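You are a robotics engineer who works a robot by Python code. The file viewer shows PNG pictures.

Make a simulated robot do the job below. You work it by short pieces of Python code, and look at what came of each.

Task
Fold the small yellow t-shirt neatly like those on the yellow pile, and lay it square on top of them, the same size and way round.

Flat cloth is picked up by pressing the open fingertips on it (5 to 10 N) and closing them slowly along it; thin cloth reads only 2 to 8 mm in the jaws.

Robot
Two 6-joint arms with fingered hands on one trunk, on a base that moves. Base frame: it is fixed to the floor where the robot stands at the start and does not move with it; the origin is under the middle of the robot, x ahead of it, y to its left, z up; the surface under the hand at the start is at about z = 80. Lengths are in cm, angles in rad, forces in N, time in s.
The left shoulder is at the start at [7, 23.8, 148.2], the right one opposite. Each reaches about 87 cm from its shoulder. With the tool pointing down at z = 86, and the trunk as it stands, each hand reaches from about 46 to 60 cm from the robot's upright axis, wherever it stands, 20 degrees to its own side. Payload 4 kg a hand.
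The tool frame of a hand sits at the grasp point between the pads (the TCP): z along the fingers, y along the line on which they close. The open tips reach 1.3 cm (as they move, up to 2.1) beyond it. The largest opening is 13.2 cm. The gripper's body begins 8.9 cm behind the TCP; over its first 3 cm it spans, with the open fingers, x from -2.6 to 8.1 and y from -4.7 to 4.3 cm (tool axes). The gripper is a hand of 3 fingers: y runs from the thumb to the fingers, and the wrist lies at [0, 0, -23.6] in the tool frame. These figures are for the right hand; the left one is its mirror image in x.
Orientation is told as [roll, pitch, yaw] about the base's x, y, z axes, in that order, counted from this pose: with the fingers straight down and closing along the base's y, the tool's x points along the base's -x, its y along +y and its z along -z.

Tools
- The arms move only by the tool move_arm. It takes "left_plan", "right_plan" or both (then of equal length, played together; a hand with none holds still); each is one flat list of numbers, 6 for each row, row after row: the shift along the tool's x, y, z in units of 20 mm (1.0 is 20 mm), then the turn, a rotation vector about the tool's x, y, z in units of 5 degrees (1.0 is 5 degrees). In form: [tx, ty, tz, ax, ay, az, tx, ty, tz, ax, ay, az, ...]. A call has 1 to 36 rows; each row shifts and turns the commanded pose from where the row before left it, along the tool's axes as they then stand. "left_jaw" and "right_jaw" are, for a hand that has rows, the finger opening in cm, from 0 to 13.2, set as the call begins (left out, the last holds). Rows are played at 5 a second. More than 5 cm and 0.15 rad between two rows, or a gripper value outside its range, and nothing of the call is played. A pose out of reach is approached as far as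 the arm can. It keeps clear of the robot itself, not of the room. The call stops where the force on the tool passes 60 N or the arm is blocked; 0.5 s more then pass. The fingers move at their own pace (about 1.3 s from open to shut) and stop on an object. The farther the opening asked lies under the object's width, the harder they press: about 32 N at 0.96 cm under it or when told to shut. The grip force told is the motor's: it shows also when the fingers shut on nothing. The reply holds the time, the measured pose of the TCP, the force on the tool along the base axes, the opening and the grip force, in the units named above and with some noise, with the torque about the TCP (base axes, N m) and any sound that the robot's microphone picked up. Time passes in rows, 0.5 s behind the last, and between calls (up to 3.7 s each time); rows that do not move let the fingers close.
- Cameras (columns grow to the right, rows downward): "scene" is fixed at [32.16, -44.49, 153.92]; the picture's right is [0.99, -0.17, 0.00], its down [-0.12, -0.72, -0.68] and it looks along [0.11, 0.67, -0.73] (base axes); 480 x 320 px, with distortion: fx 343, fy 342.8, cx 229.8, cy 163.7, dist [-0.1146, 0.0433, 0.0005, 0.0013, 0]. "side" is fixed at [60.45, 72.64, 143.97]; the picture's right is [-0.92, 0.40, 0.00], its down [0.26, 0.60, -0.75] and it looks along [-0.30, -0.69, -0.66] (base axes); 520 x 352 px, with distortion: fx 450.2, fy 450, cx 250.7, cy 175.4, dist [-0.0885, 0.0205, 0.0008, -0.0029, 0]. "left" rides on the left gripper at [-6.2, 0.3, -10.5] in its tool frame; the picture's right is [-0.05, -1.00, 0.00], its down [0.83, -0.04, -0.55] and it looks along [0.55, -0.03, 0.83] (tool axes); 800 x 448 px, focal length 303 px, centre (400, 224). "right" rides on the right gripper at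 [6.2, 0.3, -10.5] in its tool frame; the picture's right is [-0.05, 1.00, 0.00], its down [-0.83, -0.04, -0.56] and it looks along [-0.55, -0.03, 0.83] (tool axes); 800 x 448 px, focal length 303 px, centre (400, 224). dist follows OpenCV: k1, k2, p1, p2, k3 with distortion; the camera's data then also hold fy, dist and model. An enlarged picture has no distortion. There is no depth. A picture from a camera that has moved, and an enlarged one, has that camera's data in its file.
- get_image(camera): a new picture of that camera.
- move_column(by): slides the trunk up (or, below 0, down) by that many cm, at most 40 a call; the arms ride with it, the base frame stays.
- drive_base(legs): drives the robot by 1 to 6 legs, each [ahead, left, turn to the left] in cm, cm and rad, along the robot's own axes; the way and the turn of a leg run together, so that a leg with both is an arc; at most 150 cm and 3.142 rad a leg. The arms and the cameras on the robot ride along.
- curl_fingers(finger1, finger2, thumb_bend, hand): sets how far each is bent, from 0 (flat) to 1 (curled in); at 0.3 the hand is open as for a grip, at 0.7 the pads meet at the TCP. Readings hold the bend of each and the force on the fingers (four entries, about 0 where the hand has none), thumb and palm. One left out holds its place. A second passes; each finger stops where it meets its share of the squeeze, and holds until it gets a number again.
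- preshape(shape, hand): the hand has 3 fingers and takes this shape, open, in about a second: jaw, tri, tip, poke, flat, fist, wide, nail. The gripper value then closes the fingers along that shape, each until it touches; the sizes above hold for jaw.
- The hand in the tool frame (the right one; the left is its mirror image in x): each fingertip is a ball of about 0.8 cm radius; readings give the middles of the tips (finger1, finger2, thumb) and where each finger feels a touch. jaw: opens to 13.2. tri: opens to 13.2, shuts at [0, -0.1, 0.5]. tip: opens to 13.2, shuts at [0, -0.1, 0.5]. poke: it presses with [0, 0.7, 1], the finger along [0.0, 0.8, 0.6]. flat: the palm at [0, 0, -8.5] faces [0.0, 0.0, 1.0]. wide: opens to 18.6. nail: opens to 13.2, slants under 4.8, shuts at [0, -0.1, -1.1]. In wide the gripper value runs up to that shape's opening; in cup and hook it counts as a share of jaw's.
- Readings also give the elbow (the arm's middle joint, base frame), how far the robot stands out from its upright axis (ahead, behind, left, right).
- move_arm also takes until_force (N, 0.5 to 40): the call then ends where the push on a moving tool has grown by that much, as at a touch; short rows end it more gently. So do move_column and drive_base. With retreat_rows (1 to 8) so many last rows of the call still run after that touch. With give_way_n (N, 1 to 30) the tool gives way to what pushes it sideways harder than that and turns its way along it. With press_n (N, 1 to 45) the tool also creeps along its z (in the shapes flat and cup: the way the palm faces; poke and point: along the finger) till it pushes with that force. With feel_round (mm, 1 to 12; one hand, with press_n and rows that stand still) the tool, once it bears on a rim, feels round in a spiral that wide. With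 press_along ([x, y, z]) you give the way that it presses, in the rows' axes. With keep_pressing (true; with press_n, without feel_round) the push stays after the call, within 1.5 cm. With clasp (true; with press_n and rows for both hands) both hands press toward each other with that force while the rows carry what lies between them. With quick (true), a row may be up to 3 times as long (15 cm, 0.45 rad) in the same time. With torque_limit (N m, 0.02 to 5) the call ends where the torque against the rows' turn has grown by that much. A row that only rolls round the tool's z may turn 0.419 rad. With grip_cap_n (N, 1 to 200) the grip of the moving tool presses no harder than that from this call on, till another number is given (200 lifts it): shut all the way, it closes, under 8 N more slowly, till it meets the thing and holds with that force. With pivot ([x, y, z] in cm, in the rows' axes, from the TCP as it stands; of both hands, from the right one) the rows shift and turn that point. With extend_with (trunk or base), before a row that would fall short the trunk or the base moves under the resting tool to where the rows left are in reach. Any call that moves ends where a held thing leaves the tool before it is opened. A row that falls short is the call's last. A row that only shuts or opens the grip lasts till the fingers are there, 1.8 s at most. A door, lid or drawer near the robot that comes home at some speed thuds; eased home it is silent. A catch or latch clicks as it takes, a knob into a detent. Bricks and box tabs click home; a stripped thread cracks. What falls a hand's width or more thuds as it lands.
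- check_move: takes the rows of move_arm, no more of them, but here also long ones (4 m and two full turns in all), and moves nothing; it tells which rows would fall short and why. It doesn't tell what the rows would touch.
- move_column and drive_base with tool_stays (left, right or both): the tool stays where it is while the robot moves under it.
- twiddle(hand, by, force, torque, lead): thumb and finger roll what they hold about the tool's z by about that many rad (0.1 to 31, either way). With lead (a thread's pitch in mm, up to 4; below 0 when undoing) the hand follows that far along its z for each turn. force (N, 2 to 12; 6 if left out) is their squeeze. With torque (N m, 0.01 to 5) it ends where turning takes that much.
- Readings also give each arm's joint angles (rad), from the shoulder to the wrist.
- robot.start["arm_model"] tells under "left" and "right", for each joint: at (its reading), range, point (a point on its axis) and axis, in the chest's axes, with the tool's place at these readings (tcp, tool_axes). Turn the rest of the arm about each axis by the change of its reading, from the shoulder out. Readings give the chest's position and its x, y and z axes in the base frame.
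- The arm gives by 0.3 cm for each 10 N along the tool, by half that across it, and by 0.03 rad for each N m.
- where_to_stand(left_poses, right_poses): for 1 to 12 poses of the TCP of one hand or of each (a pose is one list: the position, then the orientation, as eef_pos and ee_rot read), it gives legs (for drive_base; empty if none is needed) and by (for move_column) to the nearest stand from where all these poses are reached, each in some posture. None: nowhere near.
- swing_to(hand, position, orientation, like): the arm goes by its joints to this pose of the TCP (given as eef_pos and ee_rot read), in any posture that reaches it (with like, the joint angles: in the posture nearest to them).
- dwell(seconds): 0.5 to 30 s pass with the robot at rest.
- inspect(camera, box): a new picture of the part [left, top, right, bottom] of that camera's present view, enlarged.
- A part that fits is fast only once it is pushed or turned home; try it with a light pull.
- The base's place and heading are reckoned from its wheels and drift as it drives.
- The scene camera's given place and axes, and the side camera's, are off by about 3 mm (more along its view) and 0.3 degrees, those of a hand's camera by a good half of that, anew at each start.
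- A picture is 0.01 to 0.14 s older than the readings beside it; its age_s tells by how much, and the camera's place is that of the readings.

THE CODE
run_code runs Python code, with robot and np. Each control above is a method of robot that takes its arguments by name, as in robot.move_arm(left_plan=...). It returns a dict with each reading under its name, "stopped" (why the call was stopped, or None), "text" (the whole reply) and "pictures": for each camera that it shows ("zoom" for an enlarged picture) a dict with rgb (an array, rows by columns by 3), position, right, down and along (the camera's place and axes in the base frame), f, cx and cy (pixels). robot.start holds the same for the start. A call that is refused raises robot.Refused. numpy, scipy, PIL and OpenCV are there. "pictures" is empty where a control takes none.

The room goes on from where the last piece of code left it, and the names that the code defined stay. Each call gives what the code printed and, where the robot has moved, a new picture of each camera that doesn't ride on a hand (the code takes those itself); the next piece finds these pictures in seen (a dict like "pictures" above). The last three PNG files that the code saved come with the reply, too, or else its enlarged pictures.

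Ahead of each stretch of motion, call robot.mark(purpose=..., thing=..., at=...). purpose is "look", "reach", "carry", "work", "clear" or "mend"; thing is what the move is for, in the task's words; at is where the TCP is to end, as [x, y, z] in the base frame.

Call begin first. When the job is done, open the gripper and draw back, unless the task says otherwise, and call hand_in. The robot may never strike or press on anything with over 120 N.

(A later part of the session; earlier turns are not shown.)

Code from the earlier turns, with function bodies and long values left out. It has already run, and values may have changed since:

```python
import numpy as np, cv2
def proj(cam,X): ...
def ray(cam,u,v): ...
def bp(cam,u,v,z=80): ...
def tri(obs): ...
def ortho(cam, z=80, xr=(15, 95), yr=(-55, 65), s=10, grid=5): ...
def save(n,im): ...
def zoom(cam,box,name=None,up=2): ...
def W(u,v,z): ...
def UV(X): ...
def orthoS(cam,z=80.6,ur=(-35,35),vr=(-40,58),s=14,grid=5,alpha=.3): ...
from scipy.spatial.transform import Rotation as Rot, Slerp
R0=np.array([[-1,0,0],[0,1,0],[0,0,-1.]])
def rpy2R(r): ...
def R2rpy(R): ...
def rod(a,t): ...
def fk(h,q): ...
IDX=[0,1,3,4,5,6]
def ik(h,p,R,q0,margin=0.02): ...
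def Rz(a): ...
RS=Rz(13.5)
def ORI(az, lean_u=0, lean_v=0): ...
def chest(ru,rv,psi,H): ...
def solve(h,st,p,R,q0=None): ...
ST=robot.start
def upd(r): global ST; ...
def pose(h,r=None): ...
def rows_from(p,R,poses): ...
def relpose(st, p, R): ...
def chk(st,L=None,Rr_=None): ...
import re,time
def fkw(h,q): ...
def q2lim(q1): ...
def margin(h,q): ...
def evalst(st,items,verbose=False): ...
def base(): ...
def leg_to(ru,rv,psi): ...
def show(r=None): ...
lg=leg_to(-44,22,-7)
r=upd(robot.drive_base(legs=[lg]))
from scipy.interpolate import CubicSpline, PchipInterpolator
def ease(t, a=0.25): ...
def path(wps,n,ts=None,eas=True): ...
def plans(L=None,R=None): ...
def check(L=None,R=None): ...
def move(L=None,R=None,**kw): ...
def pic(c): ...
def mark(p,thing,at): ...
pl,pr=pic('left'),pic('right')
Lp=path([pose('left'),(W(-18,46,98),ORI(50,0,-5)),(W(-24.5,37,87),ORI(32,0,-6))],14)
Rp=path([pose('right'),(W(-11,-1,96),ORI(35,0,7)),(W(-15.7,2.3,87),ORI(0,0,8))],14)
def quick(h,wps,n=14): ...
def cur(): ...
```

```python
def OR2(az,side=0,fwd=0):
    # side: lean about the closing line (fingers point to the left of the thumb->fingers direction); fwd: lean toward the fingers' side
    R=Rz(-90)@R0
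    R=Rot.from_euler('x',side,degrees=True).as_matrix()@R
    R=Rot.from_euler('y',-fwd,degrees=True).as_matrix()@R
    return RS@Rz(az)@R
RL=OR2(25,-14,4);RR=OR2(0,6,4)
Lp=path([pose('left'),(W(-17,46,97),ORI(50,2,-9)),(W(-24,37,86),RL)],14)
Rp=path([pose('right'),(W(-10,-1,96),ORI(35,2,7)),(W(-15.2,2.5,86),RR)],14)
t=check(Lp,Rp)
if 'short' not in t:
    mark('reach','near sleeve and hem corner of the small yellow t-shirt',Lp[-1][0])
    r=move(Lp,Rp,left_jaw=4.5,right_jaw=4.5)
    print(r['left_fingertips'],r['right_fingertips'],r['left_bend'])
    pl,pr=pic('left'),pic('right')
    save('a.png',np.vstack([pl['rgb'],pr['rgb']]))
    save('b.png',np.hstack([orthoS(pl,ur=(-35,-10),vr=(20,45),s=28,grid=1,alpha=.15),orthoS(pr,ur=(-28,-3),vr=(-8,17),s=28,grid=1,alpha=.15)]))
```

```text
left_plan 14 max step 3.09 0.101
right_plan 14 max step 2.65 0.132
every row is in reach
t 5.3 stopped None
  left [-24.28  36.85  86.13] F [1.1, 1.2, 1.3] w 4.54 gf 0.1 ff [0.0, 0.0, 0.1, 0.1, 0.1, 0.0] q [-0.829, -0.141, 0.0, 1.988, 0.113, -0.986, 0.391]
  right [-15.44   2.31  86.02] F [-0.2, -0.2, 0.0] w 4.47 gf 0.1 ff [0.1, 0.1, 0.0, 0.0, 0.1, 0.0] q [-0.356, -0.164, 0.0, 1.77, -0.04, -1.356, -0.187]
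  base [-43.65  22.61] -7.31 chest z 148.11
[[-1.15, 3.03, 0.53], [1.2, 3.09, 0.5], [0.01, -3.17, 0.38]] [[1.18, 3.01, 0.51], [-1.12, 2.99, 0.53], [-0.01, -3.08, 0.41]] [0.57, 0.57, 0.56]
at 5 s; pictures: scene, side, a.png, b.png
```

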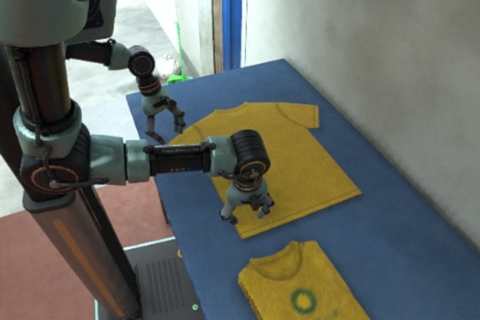

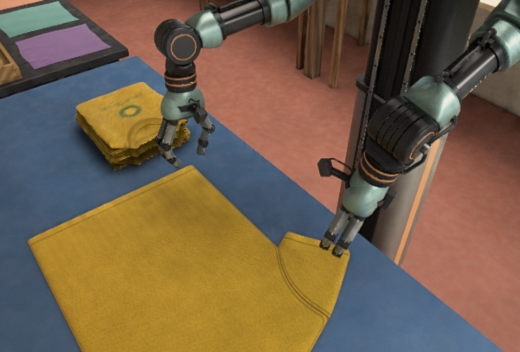

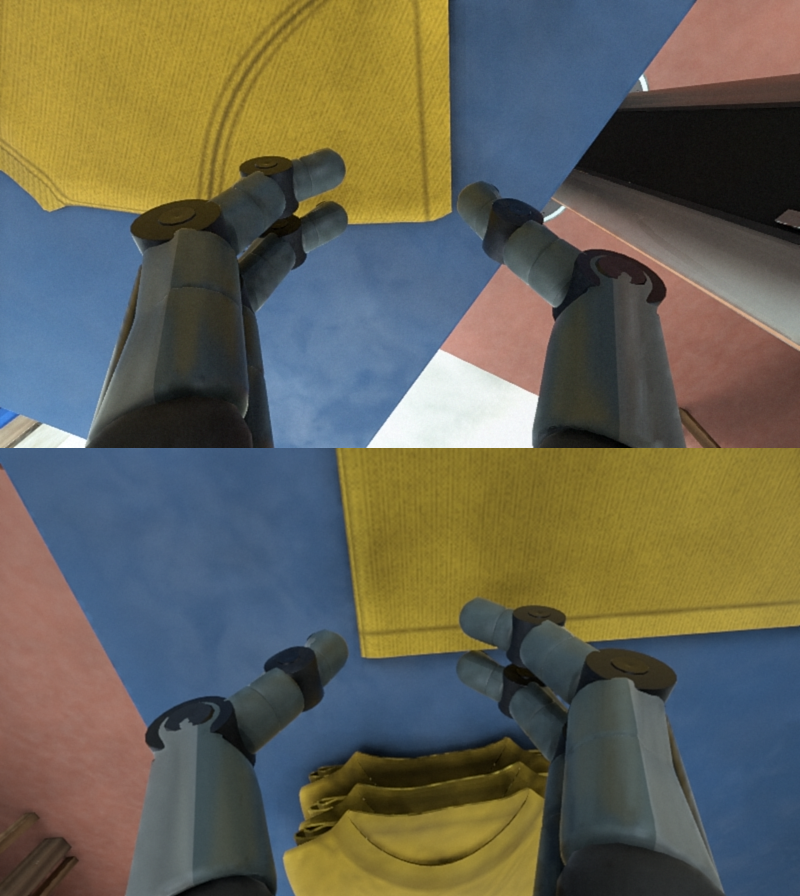

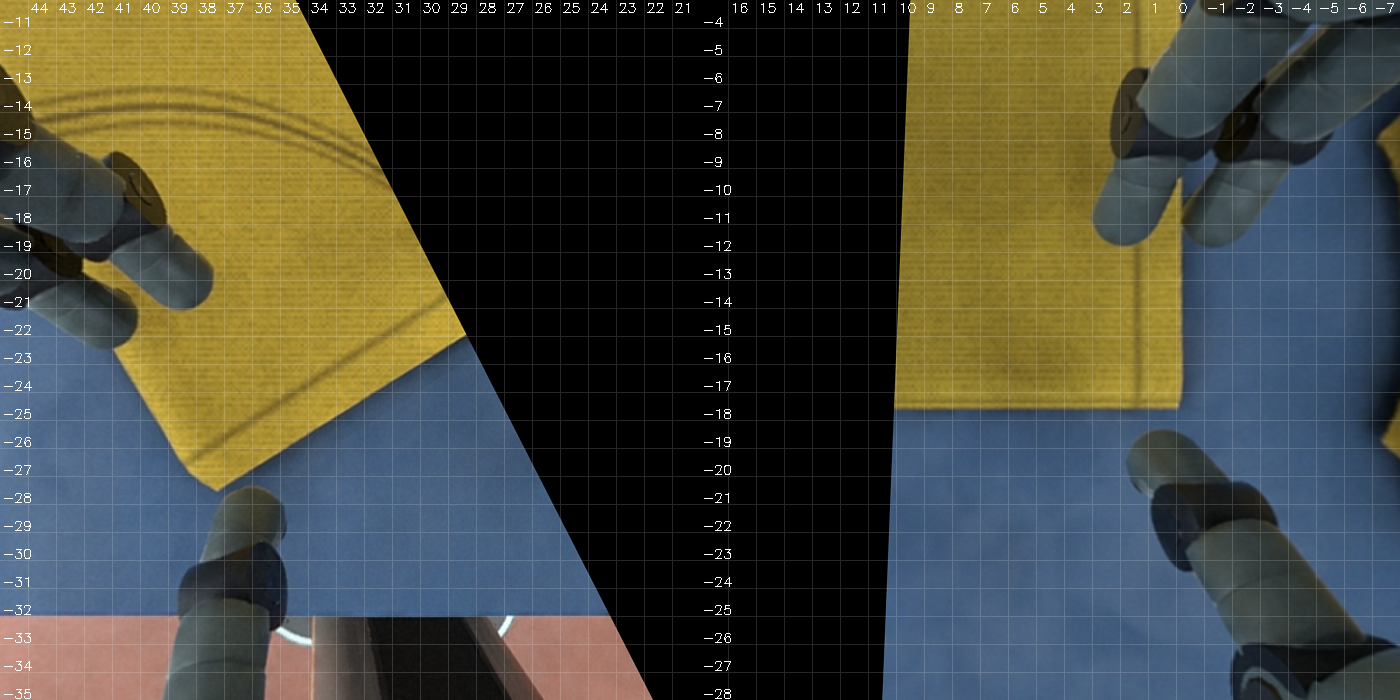

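```python
def tips(h,r=None):
    r=ST if r is None else r
    p,R=pose(h,r);return np.round([UV(p+R@np.array(t)) for t in r[h+'_fingertips']],2)
Lp=path([pose('left'),(W(-24.35,36.35,82.4),RL)],4);Rp=path([pose('right'),(W(-15.5,2.2,82.4),RR)],4)
mark('reach','near sleeve and hem corner of the small yellow t-shirt',W(-24.3,36.3,81.5))
r=move(Lp,Rp)
r=upd(robot.move_arm(left_plan=[0]*6*5,right_plan=[0]*6*5,press_n=6));show();print(r['text'])
print(tips('left'),tips('right'))
pl,pr=pic('left'),pic('right')
save('a.png',np.vstack([pl['rgb'],pr['rgb']]))
```

```text
t 6.7 stopped None
  left [-24.3   36.39  82.46] F [1.3, 1.2, 1.3] w 4.54 gf 0.1 ff [0.0, 0.0, 0.0, 0.0, 0.0, 0.0] q [-0.766, -0.133, 0.0, 1.836, 0.12, -0.899, 0.384]
  right [-15.42   2.22  82.37] F [-0.2, -0.5, 0.0] w 4.47 gf 0.1 ff [0.0, 0.1, 0.0, 0.0, 0.1, 0.0] q [-0.318, -0.134, 0.0, 1.623, -0.007, -1.251, -0.171]
  base [-43.65  22.61] -7.31 chest z 148.11
t 8.0 stopped None
  left [-24.32  36.28  81.99] F [1.2, 1.2, 1.2] w 4.54 gf 0.0 ff [0.0, 0.0, 0.0, 0.0, 0.0, 0.0] q [-0.757, -0.133, 0.0, 1.815, 0.119, -0.887, 0.384]
  right [-15.37   2.27  81.63] F [-0.5, -0.9, 6.5] w 4.49 gf 0.1 ff [0.0, 0.0, 0.1, 0.1, 6.6, 0.1] q [-0.305, -0.133, 0.0, 1.587, -0.007, -1.23, -0.168]
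  base [-43.65  22.61] -7.31 chest z 148.12
clock: 8.0
left_eef_pos: [27.41, 31.47, 81.99]
left_ee_rot: [0.072, -0.244, -0.92]
left_force: [1.2, 1.2, 1.2]
left_mean force: [1.17, 1.15, 1.04]
left_moment: [-0.19, 0.27, -0.1]
left_grip_width: 4.54
left_grasp_force: 0.0
left_shape: jaw
left_bend: [0.57, 0.57, 0.56]
left_finger forces: [0.0, 0.0, 0.0, 0.0, 0.0, 0.0]
left_fingertips: [[-1.15, 3.03, 0.53], [1.2, 3.09, 0.5], [0.01, -3.17, 0.38]]
left_joint angles: [-0.757, -0.133, 0.0, 1.815, 0.119, -0.887, 0.384]
left_elbow: [-3.1, 31.6, 123.0]
right_eef_pos: [44.05, 0.49, 81.63]
right_ee_rot: [0.068, 0.108, -1.332]
right_force: [-0.5, -0.9, 6.5]
right_mean force: [-0.07, -0.36, 1.14]
right_moment: [-0.03, 0.24, 0.02]
right_grip_width: 4.49
right_grasp_force: 0.1
right_shape: jaw
right_bend: [0.57, 0.57, 0.57]
right_finger forces: [0.0, 0.0, 0.1, 0.1, 6.6, 0.1]
right_fingertips: [[1.18, 3.01, 0.51], [-1.12, 2.99, 0.53], [-0.01, -3.08, 0.41]]
right_touch: [-, -, [-0.52, -3.54, 1.39]]
right_joint angles: [-0.305, -0.133, 0.0, 1.587, -0.007, -1.23, -0.168]
right_elbow: [13.9, -5.9, 117.0]
left joints allow a turn about the tool's z of: [3.316, -2.618]
right joints allow a turn about the tool's z of: [3.142, -2.793]
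trunk travel left (down, up): [-92.7, 1.3]
robot x, y, heading: [11.81, 13.67, 0.108]
stands out: [38.0, 26.0, 30.0, 30.0]
chest position: [11.52, 13.53, 148.12]
chest axes: [[0.9941, 0.108, 0.0002], [-0.108, 0.9941, -0.0001], [-0.0002, 0.0001, 1.0]]
[[-21.04  36.42  81.97]
 [-21.91  38.54  81.43]
 [-27.14  34.89  81.4 ]] [[-12.34   3.49  81.45]
 [-12.35   1.2   81.19]
 [-18.42   2.32  81.01]]
at 8 s; pictures: scene, side, a.png
```

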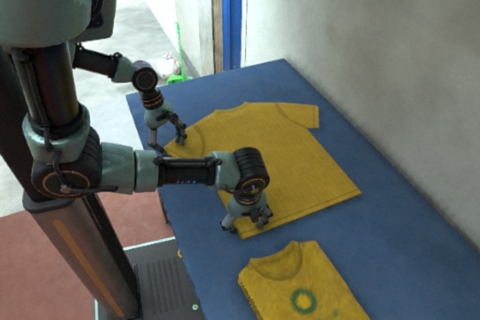

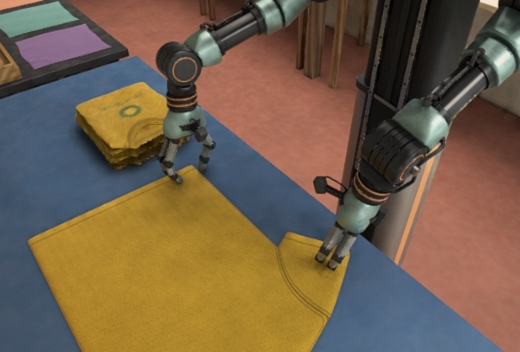

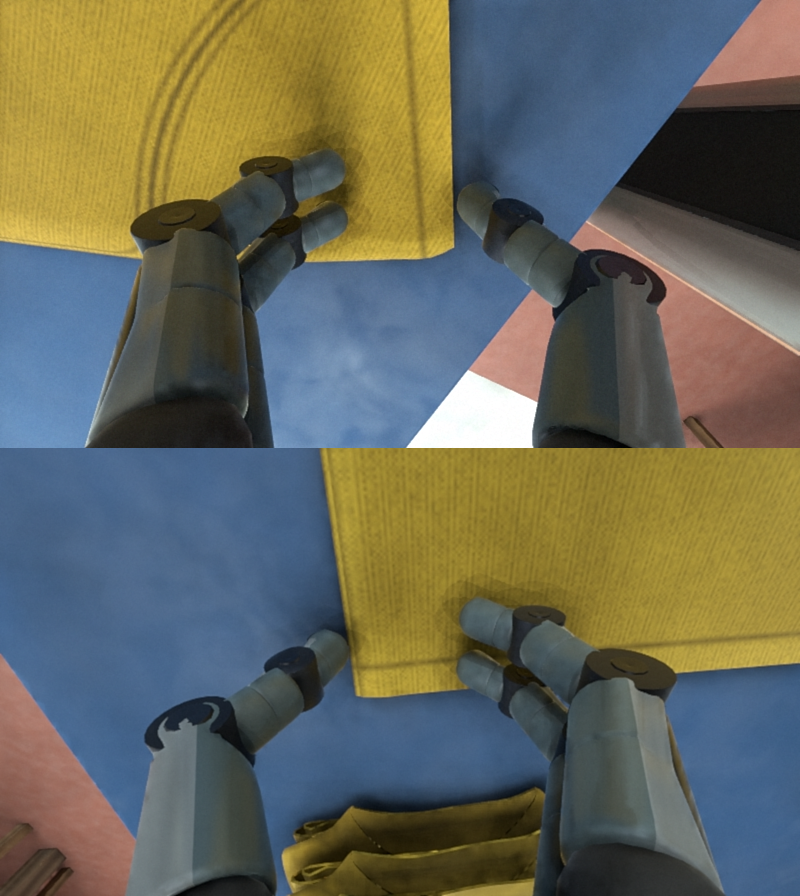

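```python
mark('work','pinch the near sleeve and hem corner',W(-22.5,37,81.6))
# level the right hand a little, let the left come down
r=upd(robot.move_arm(left_plan=[0,0,.06,0,0,0]*2+[0]*6*2,right_plan=[0,0,.02,.2,0,0]*2+[0]*6*2,press_n=6));show()
print(tips('left'),tips('right'),r.get('left_touch'),r.get('right_touch'))
def both(name='a.png'):
    global pl,pr
    pl,pr=pic('left'),pic('right');save(name,np.vstack([pl['rgb'],pr['rgb']]))
```

```text
t 9.3 stopped None
  left [-24.23  36.27  81.71] F [0.8, 0.7, 5.4] w 4.54 gf 0.1 ff [0.0, 0.0, 0.1, 0.0, 3.8, 0.1] q [-0.749, -0.129, 0.0, 1.803, 0.122, -0.887, 0.386]
  right [-15.34   2.28  81.55] F [-0.2, -0.6, 8.0] w 4.43 gf 0.0 ff [0.0, 0.0, 0.1, 0.0, 5.6, 0.0] q [-0.283, -0.134, 0.0, 1.567, -0.019, -1.264, -0.159]
  base [-43.65  22.6 ] -7.31 chest z 148.12
[[-20.95  36.41  81.67]
 [-21.82  38.53  81.14]
 [-27.05  34.88  81.13]] [[-12.31   3.5   81.28]
 [-12.33   1.22  81.01]
 [-18.4    2.33  81.03]] [None, None, [0.46, -3.52, 1.33]] [None, None, [-0.44, -3.47, 1.37]]
at 9 s; pictures: scene, side
```

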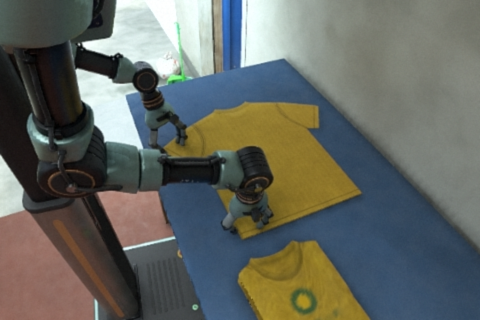

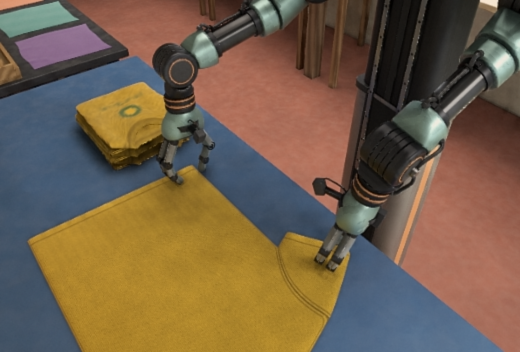

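```python
def hshift(h,d,n):
    p,R=pose(h);y=R[:,1].copy();y[2]=0;y/=np.linalg.norm(y)
    return list(R.T@(y*d/n)/2)+[0,0,0]
r=upd(robot.move_arm(left_plan=hshift('left',1.0,2)*2+[0]*6,right_plan=hshift('right',1.0,2)*2+[0]*6,left_jaw=2.4,right_jaw=2.4,press_n=6));show()
print(tips('left'),tips('right'),r.get('left_touch'),r.get('right_touch'))
both()
```

```text
t 10.4 stopped None
  left [-23.3   36.61  81.59] F [0.8, 1.0, 2.3] w 1.49 gf 3.1 ff [0.0, 0.1, 0.0, 0.0, 0.1, 0.0] q [-0.726, -0.113, 0.0, 1.796, 0.131, -0.895, 0.394]
  right [-14.4    2.31  81.4 ] F [0.0, -0.1, 0.0] w 1.91 gf 12.1 ff [0.0, 0.0, 0.0, 0.1, 0.0, 0.1] q [-0.257, -0.136, 0.0, 1.541, -0.019, -1.264, -0.155]
  base [-43.65  22.61] -7.31 chest z 148.09
[[-22.13  35.85  81.79]
 [-23.09  37.99  81.15]
 [-23.85  36.4   81.63]] [[-13.38   3.57  81.35]
 [-13.42   1.13  81.08]
 [-15.35   2.32  81.47]] None None
at 11 s; pictures: scene, side, a.png
```

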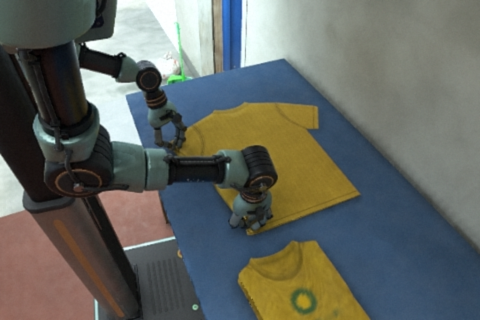

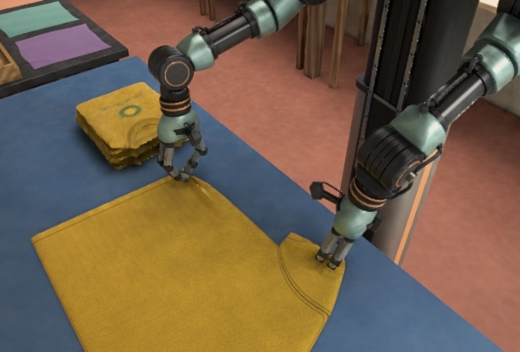

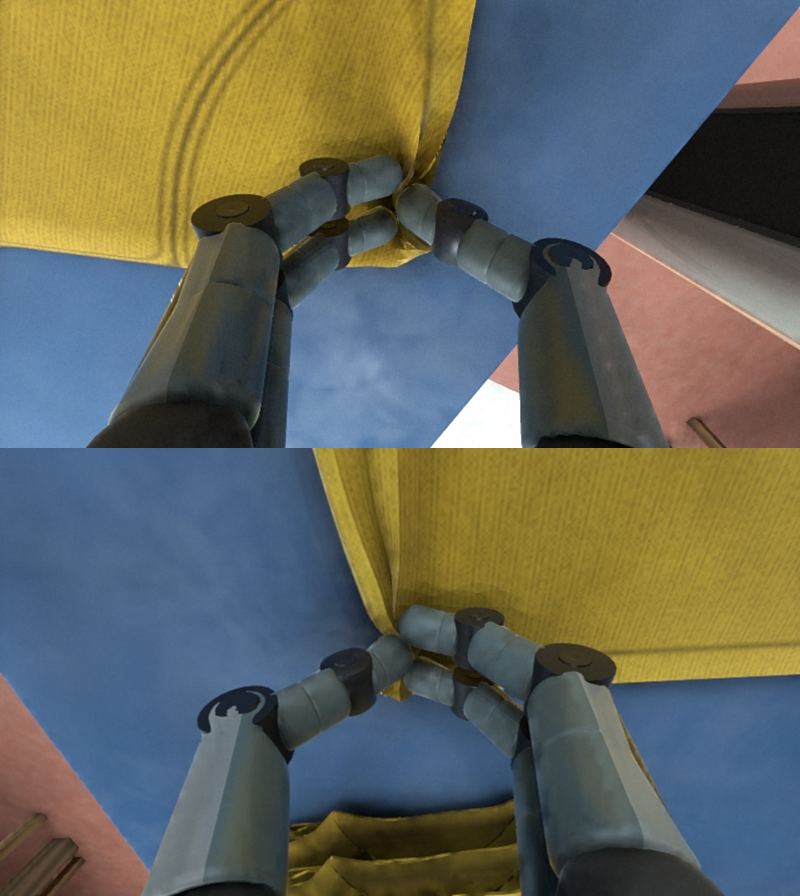

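```python
r=upd(robot.move_arm(left_plan=[0]*6*2,right_plan=[0]*6*2,left_jaw=0,right_jaw=0));show()
print(tips('left'),tips('right'),r.get('left_touch'),r.get('right_touch'),r['left_bend'],r['right_bend'])
zl=zoom('left',[320,120,500,300]);zr_=zoom('right',[310,110,490,290])
save('a.png',np.vstack([zl['rgb'],zr_['rgb']]))
sd=pic('side');zc=zoom('scene',[150,85,375,250])
save('b.png',np.hstack([orthoS(sd,vr=(-8,55),s=12),orthoS(zc,vr=(-8,55),s=12)]))
```

```text
t 12.1 stopped None
  left [-23.2   36.64  81.62] F [2.1, 1.3, 4.4] w 0.69 gf 32.2 ff [0.0, 0.0, 0.0, 0.1, 0.0, 0.0] q [-0.724, -0.113, 0.0, 1.794, 0.129, -0.895, 0.396]
  right [-14.3    2.33  81.49] F [0.6, 0.1, 2.3] w 0.42 gf 25.9 ff [0.0, 0.0, 0.1, 0.0, 0.0, 0.1] q [-0.255, -0.136, 0.0, 1.543, -0.019, -1.264, -0.157]
  base [-43.65  22.61] -7.31 chest z 148.11
[[-22.13  35.72  81.65]
 [-22.99  37.93  81.12]
 [-23.68  36.4   81.42]] [[-13.81   3.6   81.33]
 [-13.68   1.21  80.94]
 [-14.87   2.29  81.18]] None None [0.71, 0.71, 0.69] [0.72, 0.71, 0.69]
at 13 s; pictures: scene, side, a.png, b.png
```

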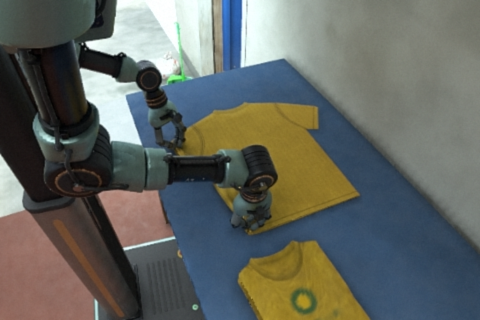

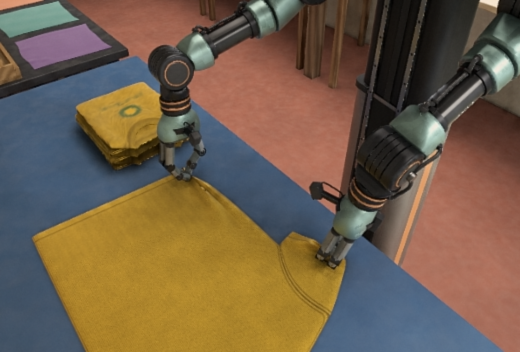

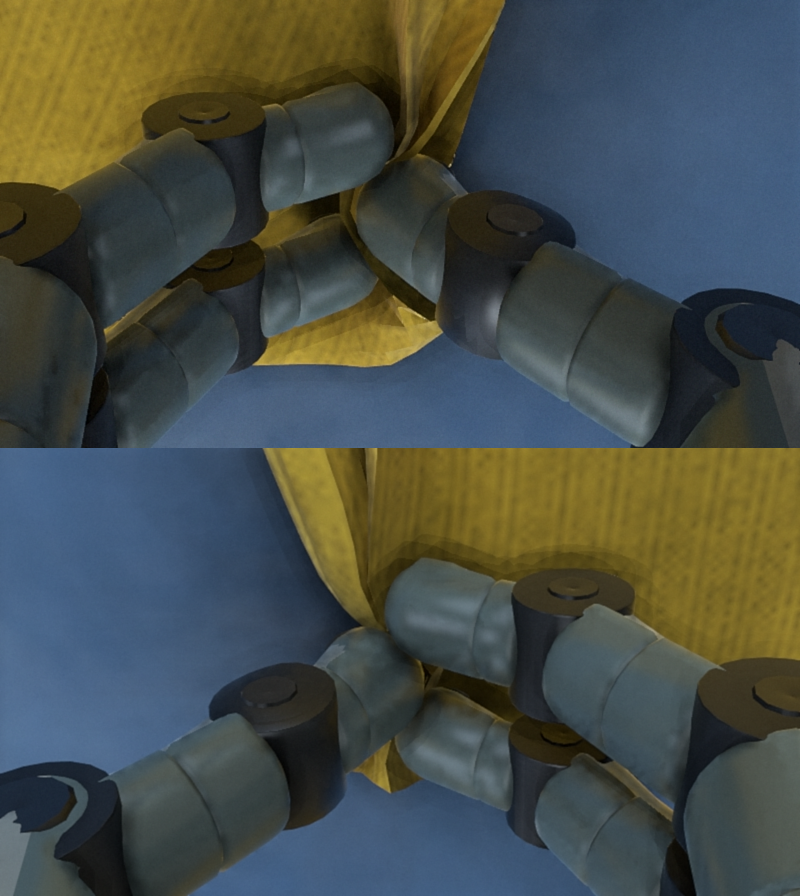

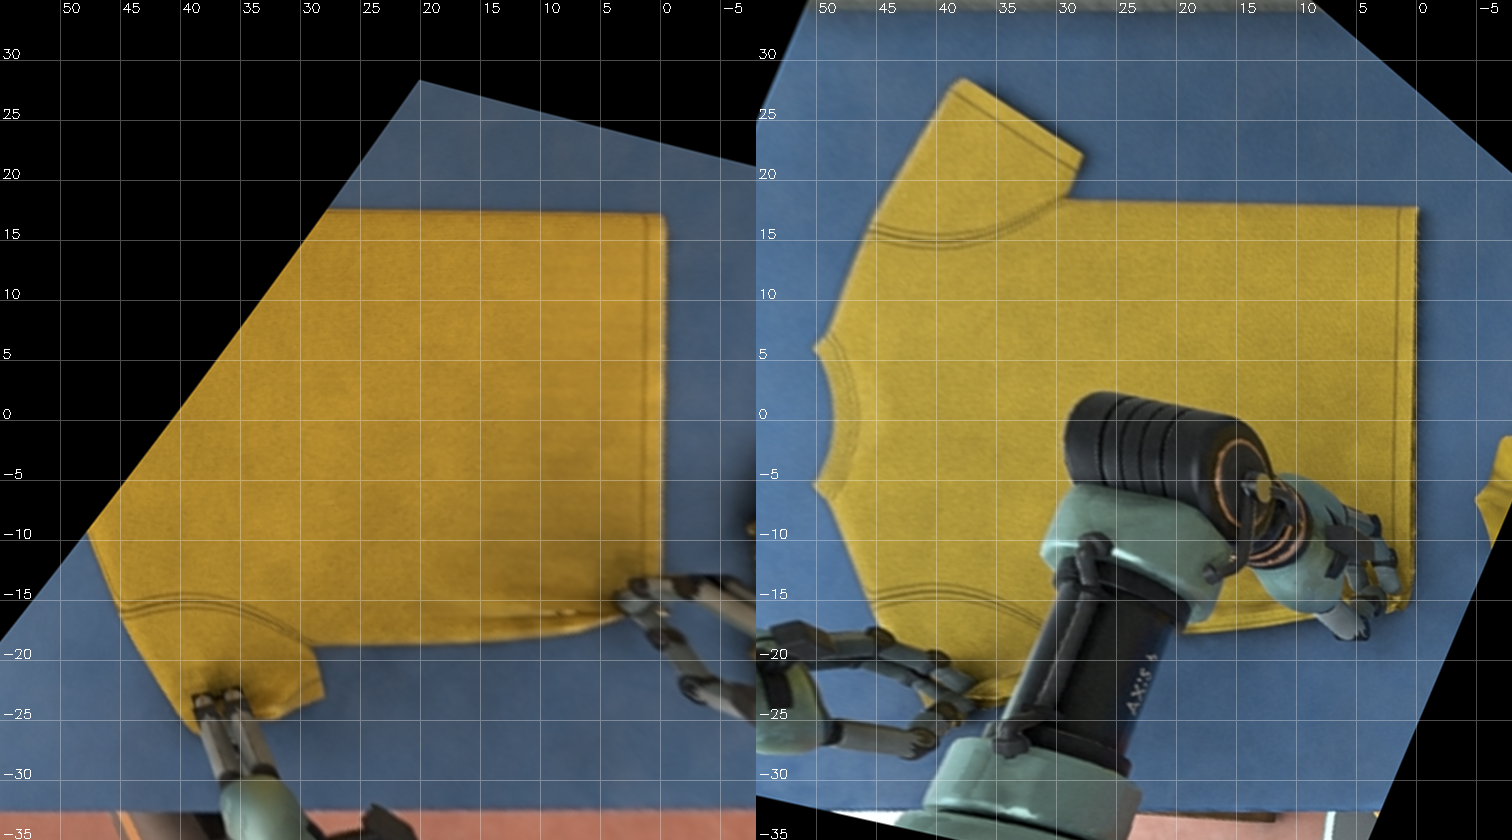

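```python
def arc(u0,L0,L1,v0,v1,z0,z1,R_a,R_b,Rmid,th,sgn=1):
    # sgn=+1: flap starts on the -u side of the fold line
    f=th/180;Lr=L0+(L1-L0)*f
    p=W(u0-sgn*Lr*np.cos(np.radians(th)),v0+(v1-v0)*f,z0+(z1-z0)*f+Lr*np.sin(np.radians(th)))
    R=Slerp([0,.5,1],Rot.from_matrix([R_a,Rmid,R_b]))(f).as_matrix()
    return p,R
RLa,RRa=pose('left')[1],pose('right')[1]
aL=lambda th: arc(-9.55,13.65,13.3,36.64,36.9,81.6,82.6,RLa,OR2(-25,-8,-15),OR2(0,-14,-5),th)
aR=lambda th: arc(-10.2,4.1,4.1,2.33,2.2,81.6,82.6,RRa,OR2(0,8,-15),OR2(0,10,-5),th)
ths=ease(np.linspace(0,1,17)[1:])*115
Lp=[aL(t) for t in ths];Rp=[aR(t) for t in ths]
full=np.linspace(8,180,30)
t=check([aL(t) for t in full],[aR(t) for t in full])
if 'short' not in t:
    mark('work','fold the near side of the small yellow t-shirt',aL(180)[0])
    r=move(Lp,Rp);both()
    zoom('side',[100,110,400,350],'b.png')
```

```text
left_plan 30 max step 1.93 0.041
right_plan 30 max step 0.73 0.013
every row is in reach
t 17.6 stopped None
  left [-3.92 36.85 94.42] F [1.4, 1.5, 0.4] w 0.34 gf 13.8 ff [0.1, 0.0, 0.0, 0.1, 0.1, 0.0] q [-0.031, 0.014, 0.0, 1.744, 0.23, -1.831, 0.07]
  right [-8.57  2.27 85.85] F [0.0, -0.6, -0.1] w 0.15 gf 14.4 ff [0.1, 0.0, 0.1, 0.0, 0.1, 0.1] q [0.01, -0.119, 0.0, 1.419, 0.026, -1.587, -0.112]
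  base [-43.65  22.61] -7.31 chest z 148.11
at 18 s; pictures: scene, side, a.png, b.png
```

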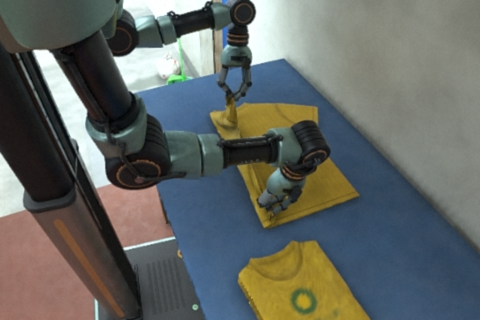

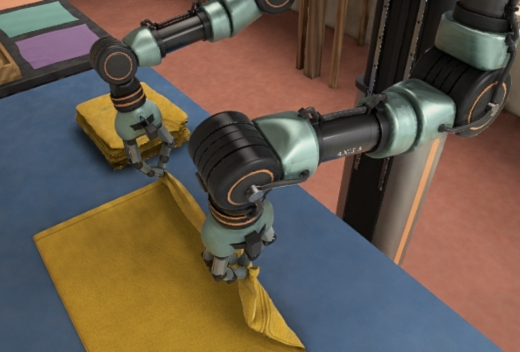

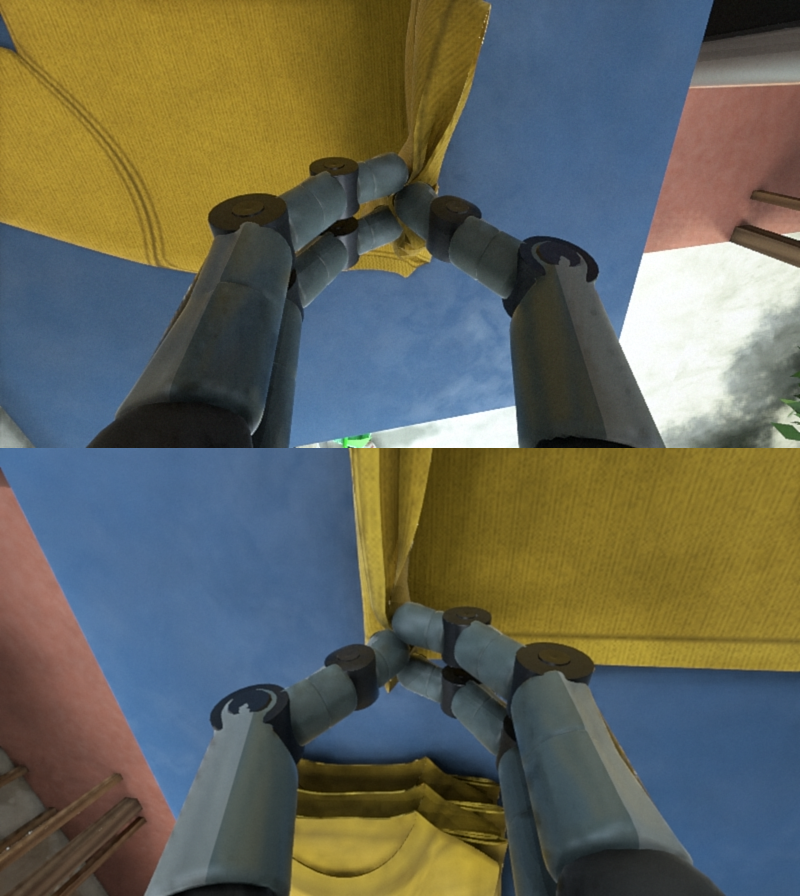

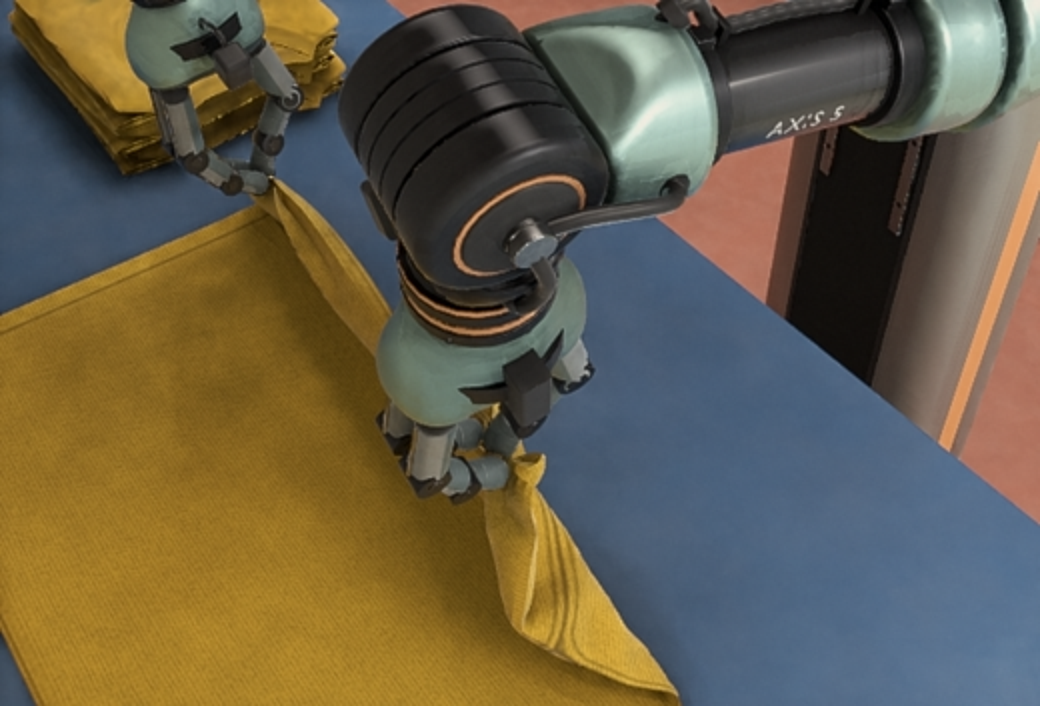

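```python
z=zoom('scene',[185,75,305,155],'a.png')
z=zoom('side',[190,240,340,352],'b.png')
z=zoom('side',[130,150,240,225],'c.png')
```

```text
at 18 s; pictures: a.png, b.png, c.png
```

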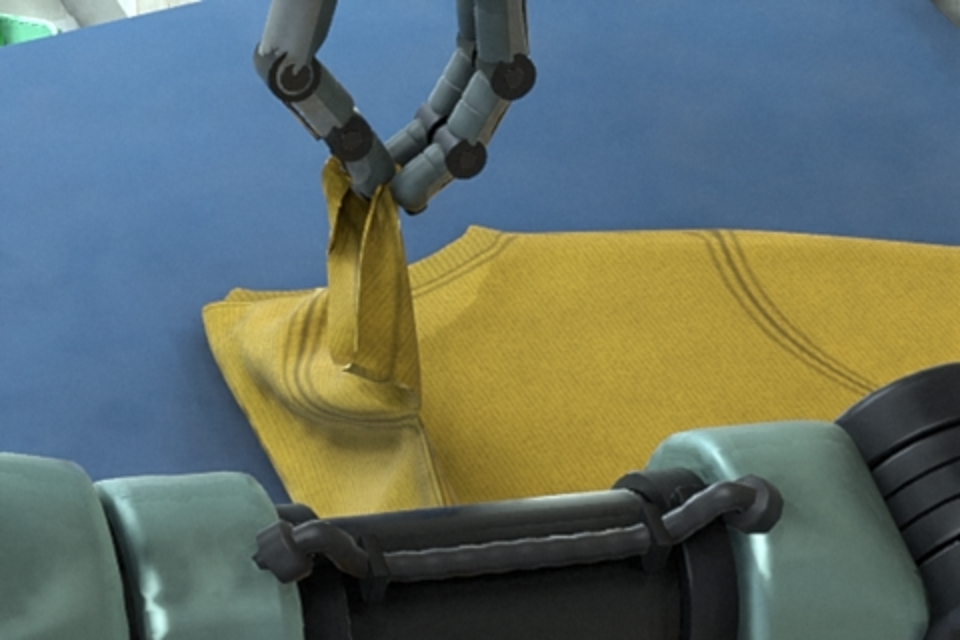

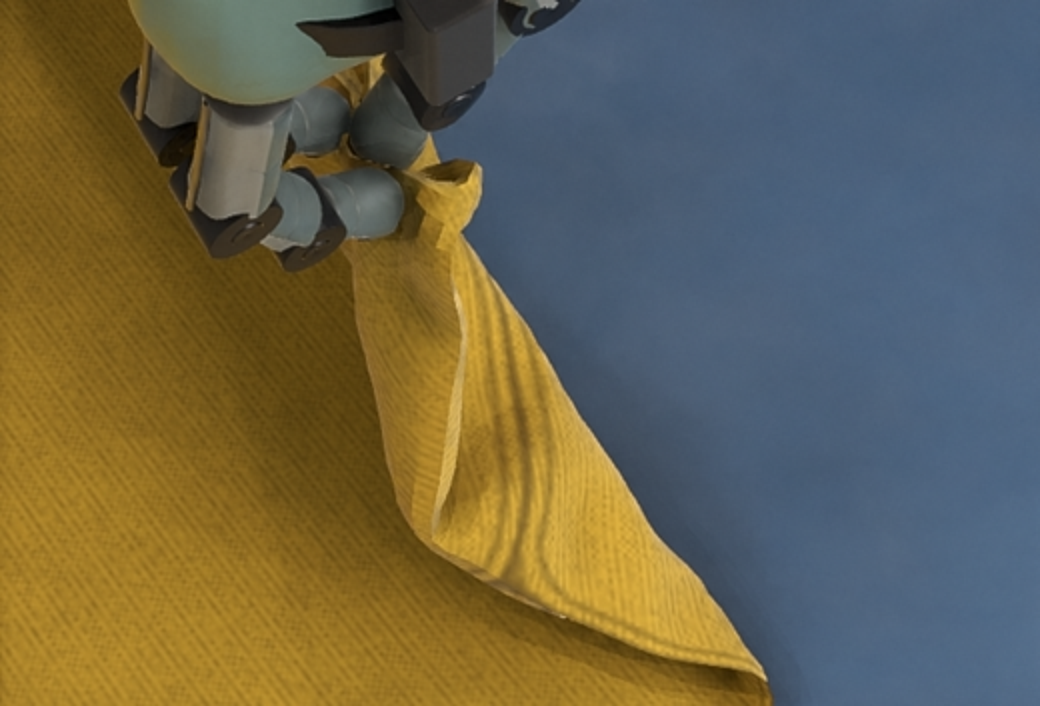

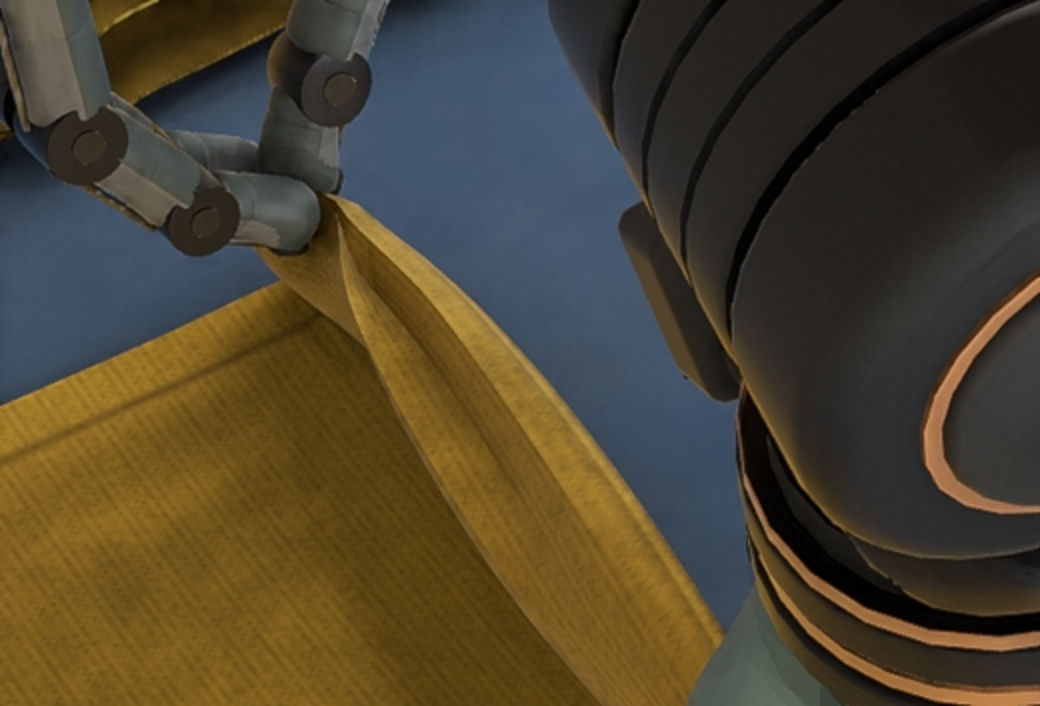

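```python
ths=115+ease(np.linspace(0,1,11)[1:])*65
r=move([aL(t) for t in ths],[aR(t) for t in ths]);both()
def tops(name='b.png',vr=(-8,55),ur=(-22,32),z=81,s=12,box=[150,85,375,250]):
    global sd,zc
    sd=pic('side');zc=zoom('scene',box)
    save(name,np.hstack([orthoS(sd,z=z,ur=ur,vr=vr,s=s),orthoS(zc,z=z,ur=ur,vr=vr,s=s)]))
tops()
save('c.png',np.hstack([orthoS(pl,z=81,ur=(-18,12),vr=(15,50),s=20,grid=2,alpha=.15),orthoS(pr,z=81,ur=(-18,12),vr=(-5,30),s=20,grid=2,alpha=.15)]))
```

```text
t 20.2 stopped None
  left [ 3.7  36.87 82.59] F [1.2, 2.1, 0.5] w 0.15 gf 14.6 ff [0.0, 0.0, 0.1, 0.0, 0.0, 0.1] q [0.482, -0.038, 0.0, 0.661, 0.028, -1.431, -0.279]
  right [-6.07  2.19 82.63] F [-0.3, 0.0, 0.0] w 0.15 gf 14.4 ff [0.0, 0.0, 0.0, 0.0, 0.0, 0.0] q [0.236, -0.115, 0.0, 1.019, 0.007, -1.529, -0.068]
  base [-43.65  22.61] -7.31 chest z 148.11
at 20 s; pictures: scene, side, a.png, b.png, c.png
```

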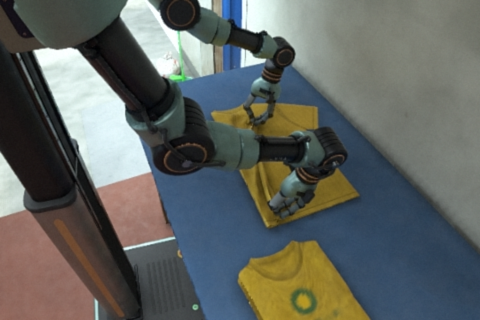

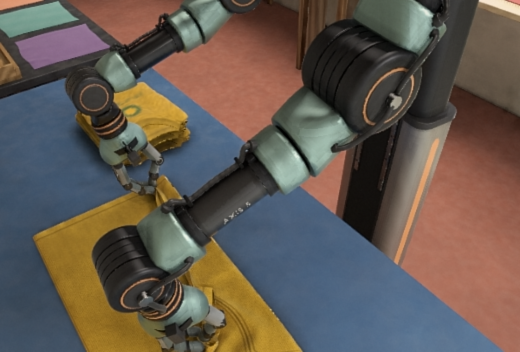

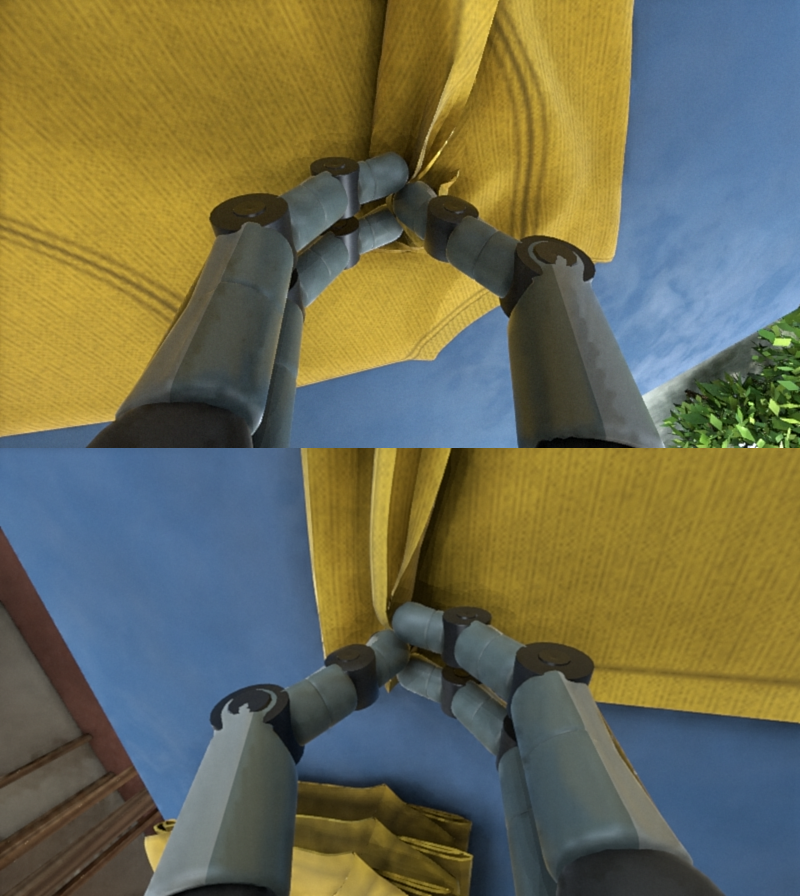

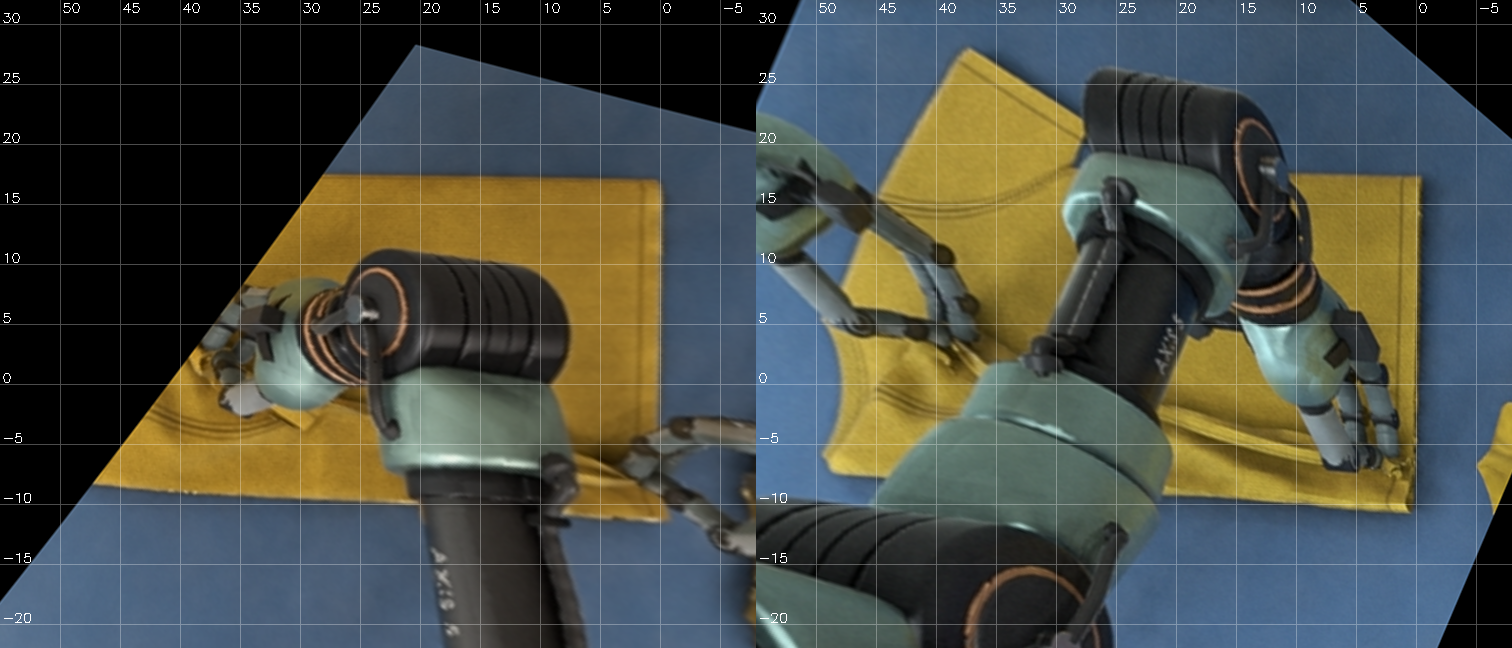

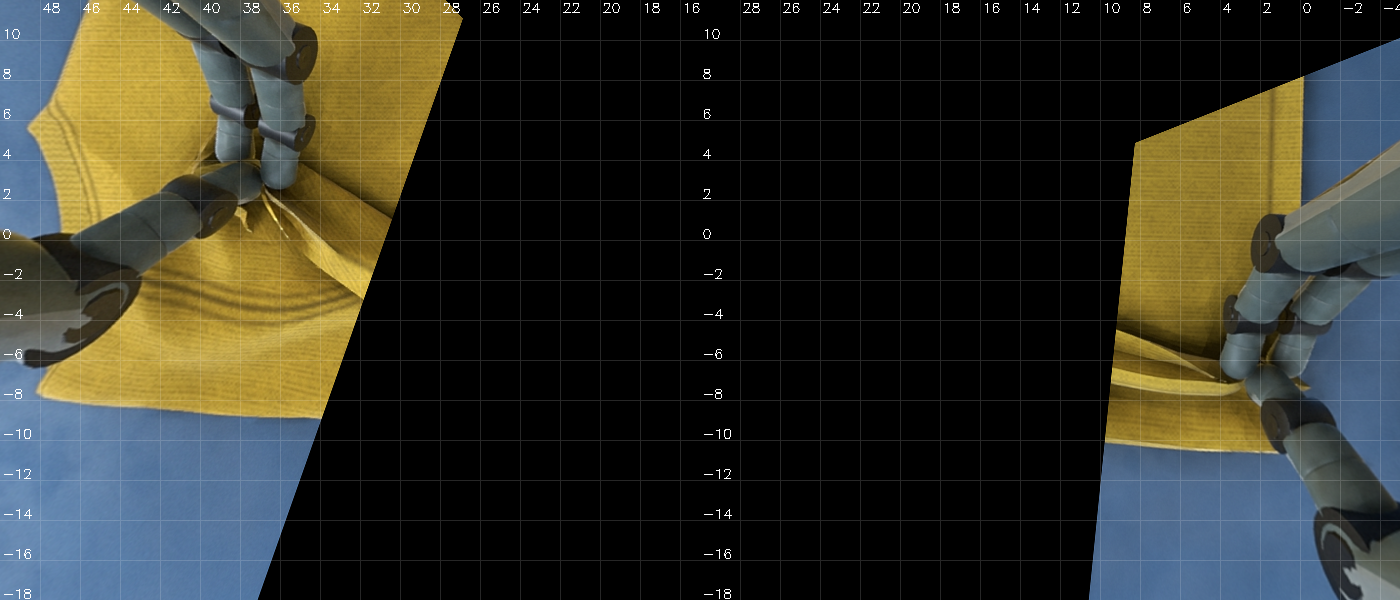

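```python
zl=zoom('left',[300,0,660,300]);zr_=zoom('right',[270,0,520,260])
save('a.png',np.vstack([zl['rgb'],zr_['rgb']]))
z=zoom('scene',[225,160,315,235],'b.png')
z=zoom('side',[170,270,310,352],'c.png')
```

```text
at 20 s; pictures: a.png, b.png, c.png
```

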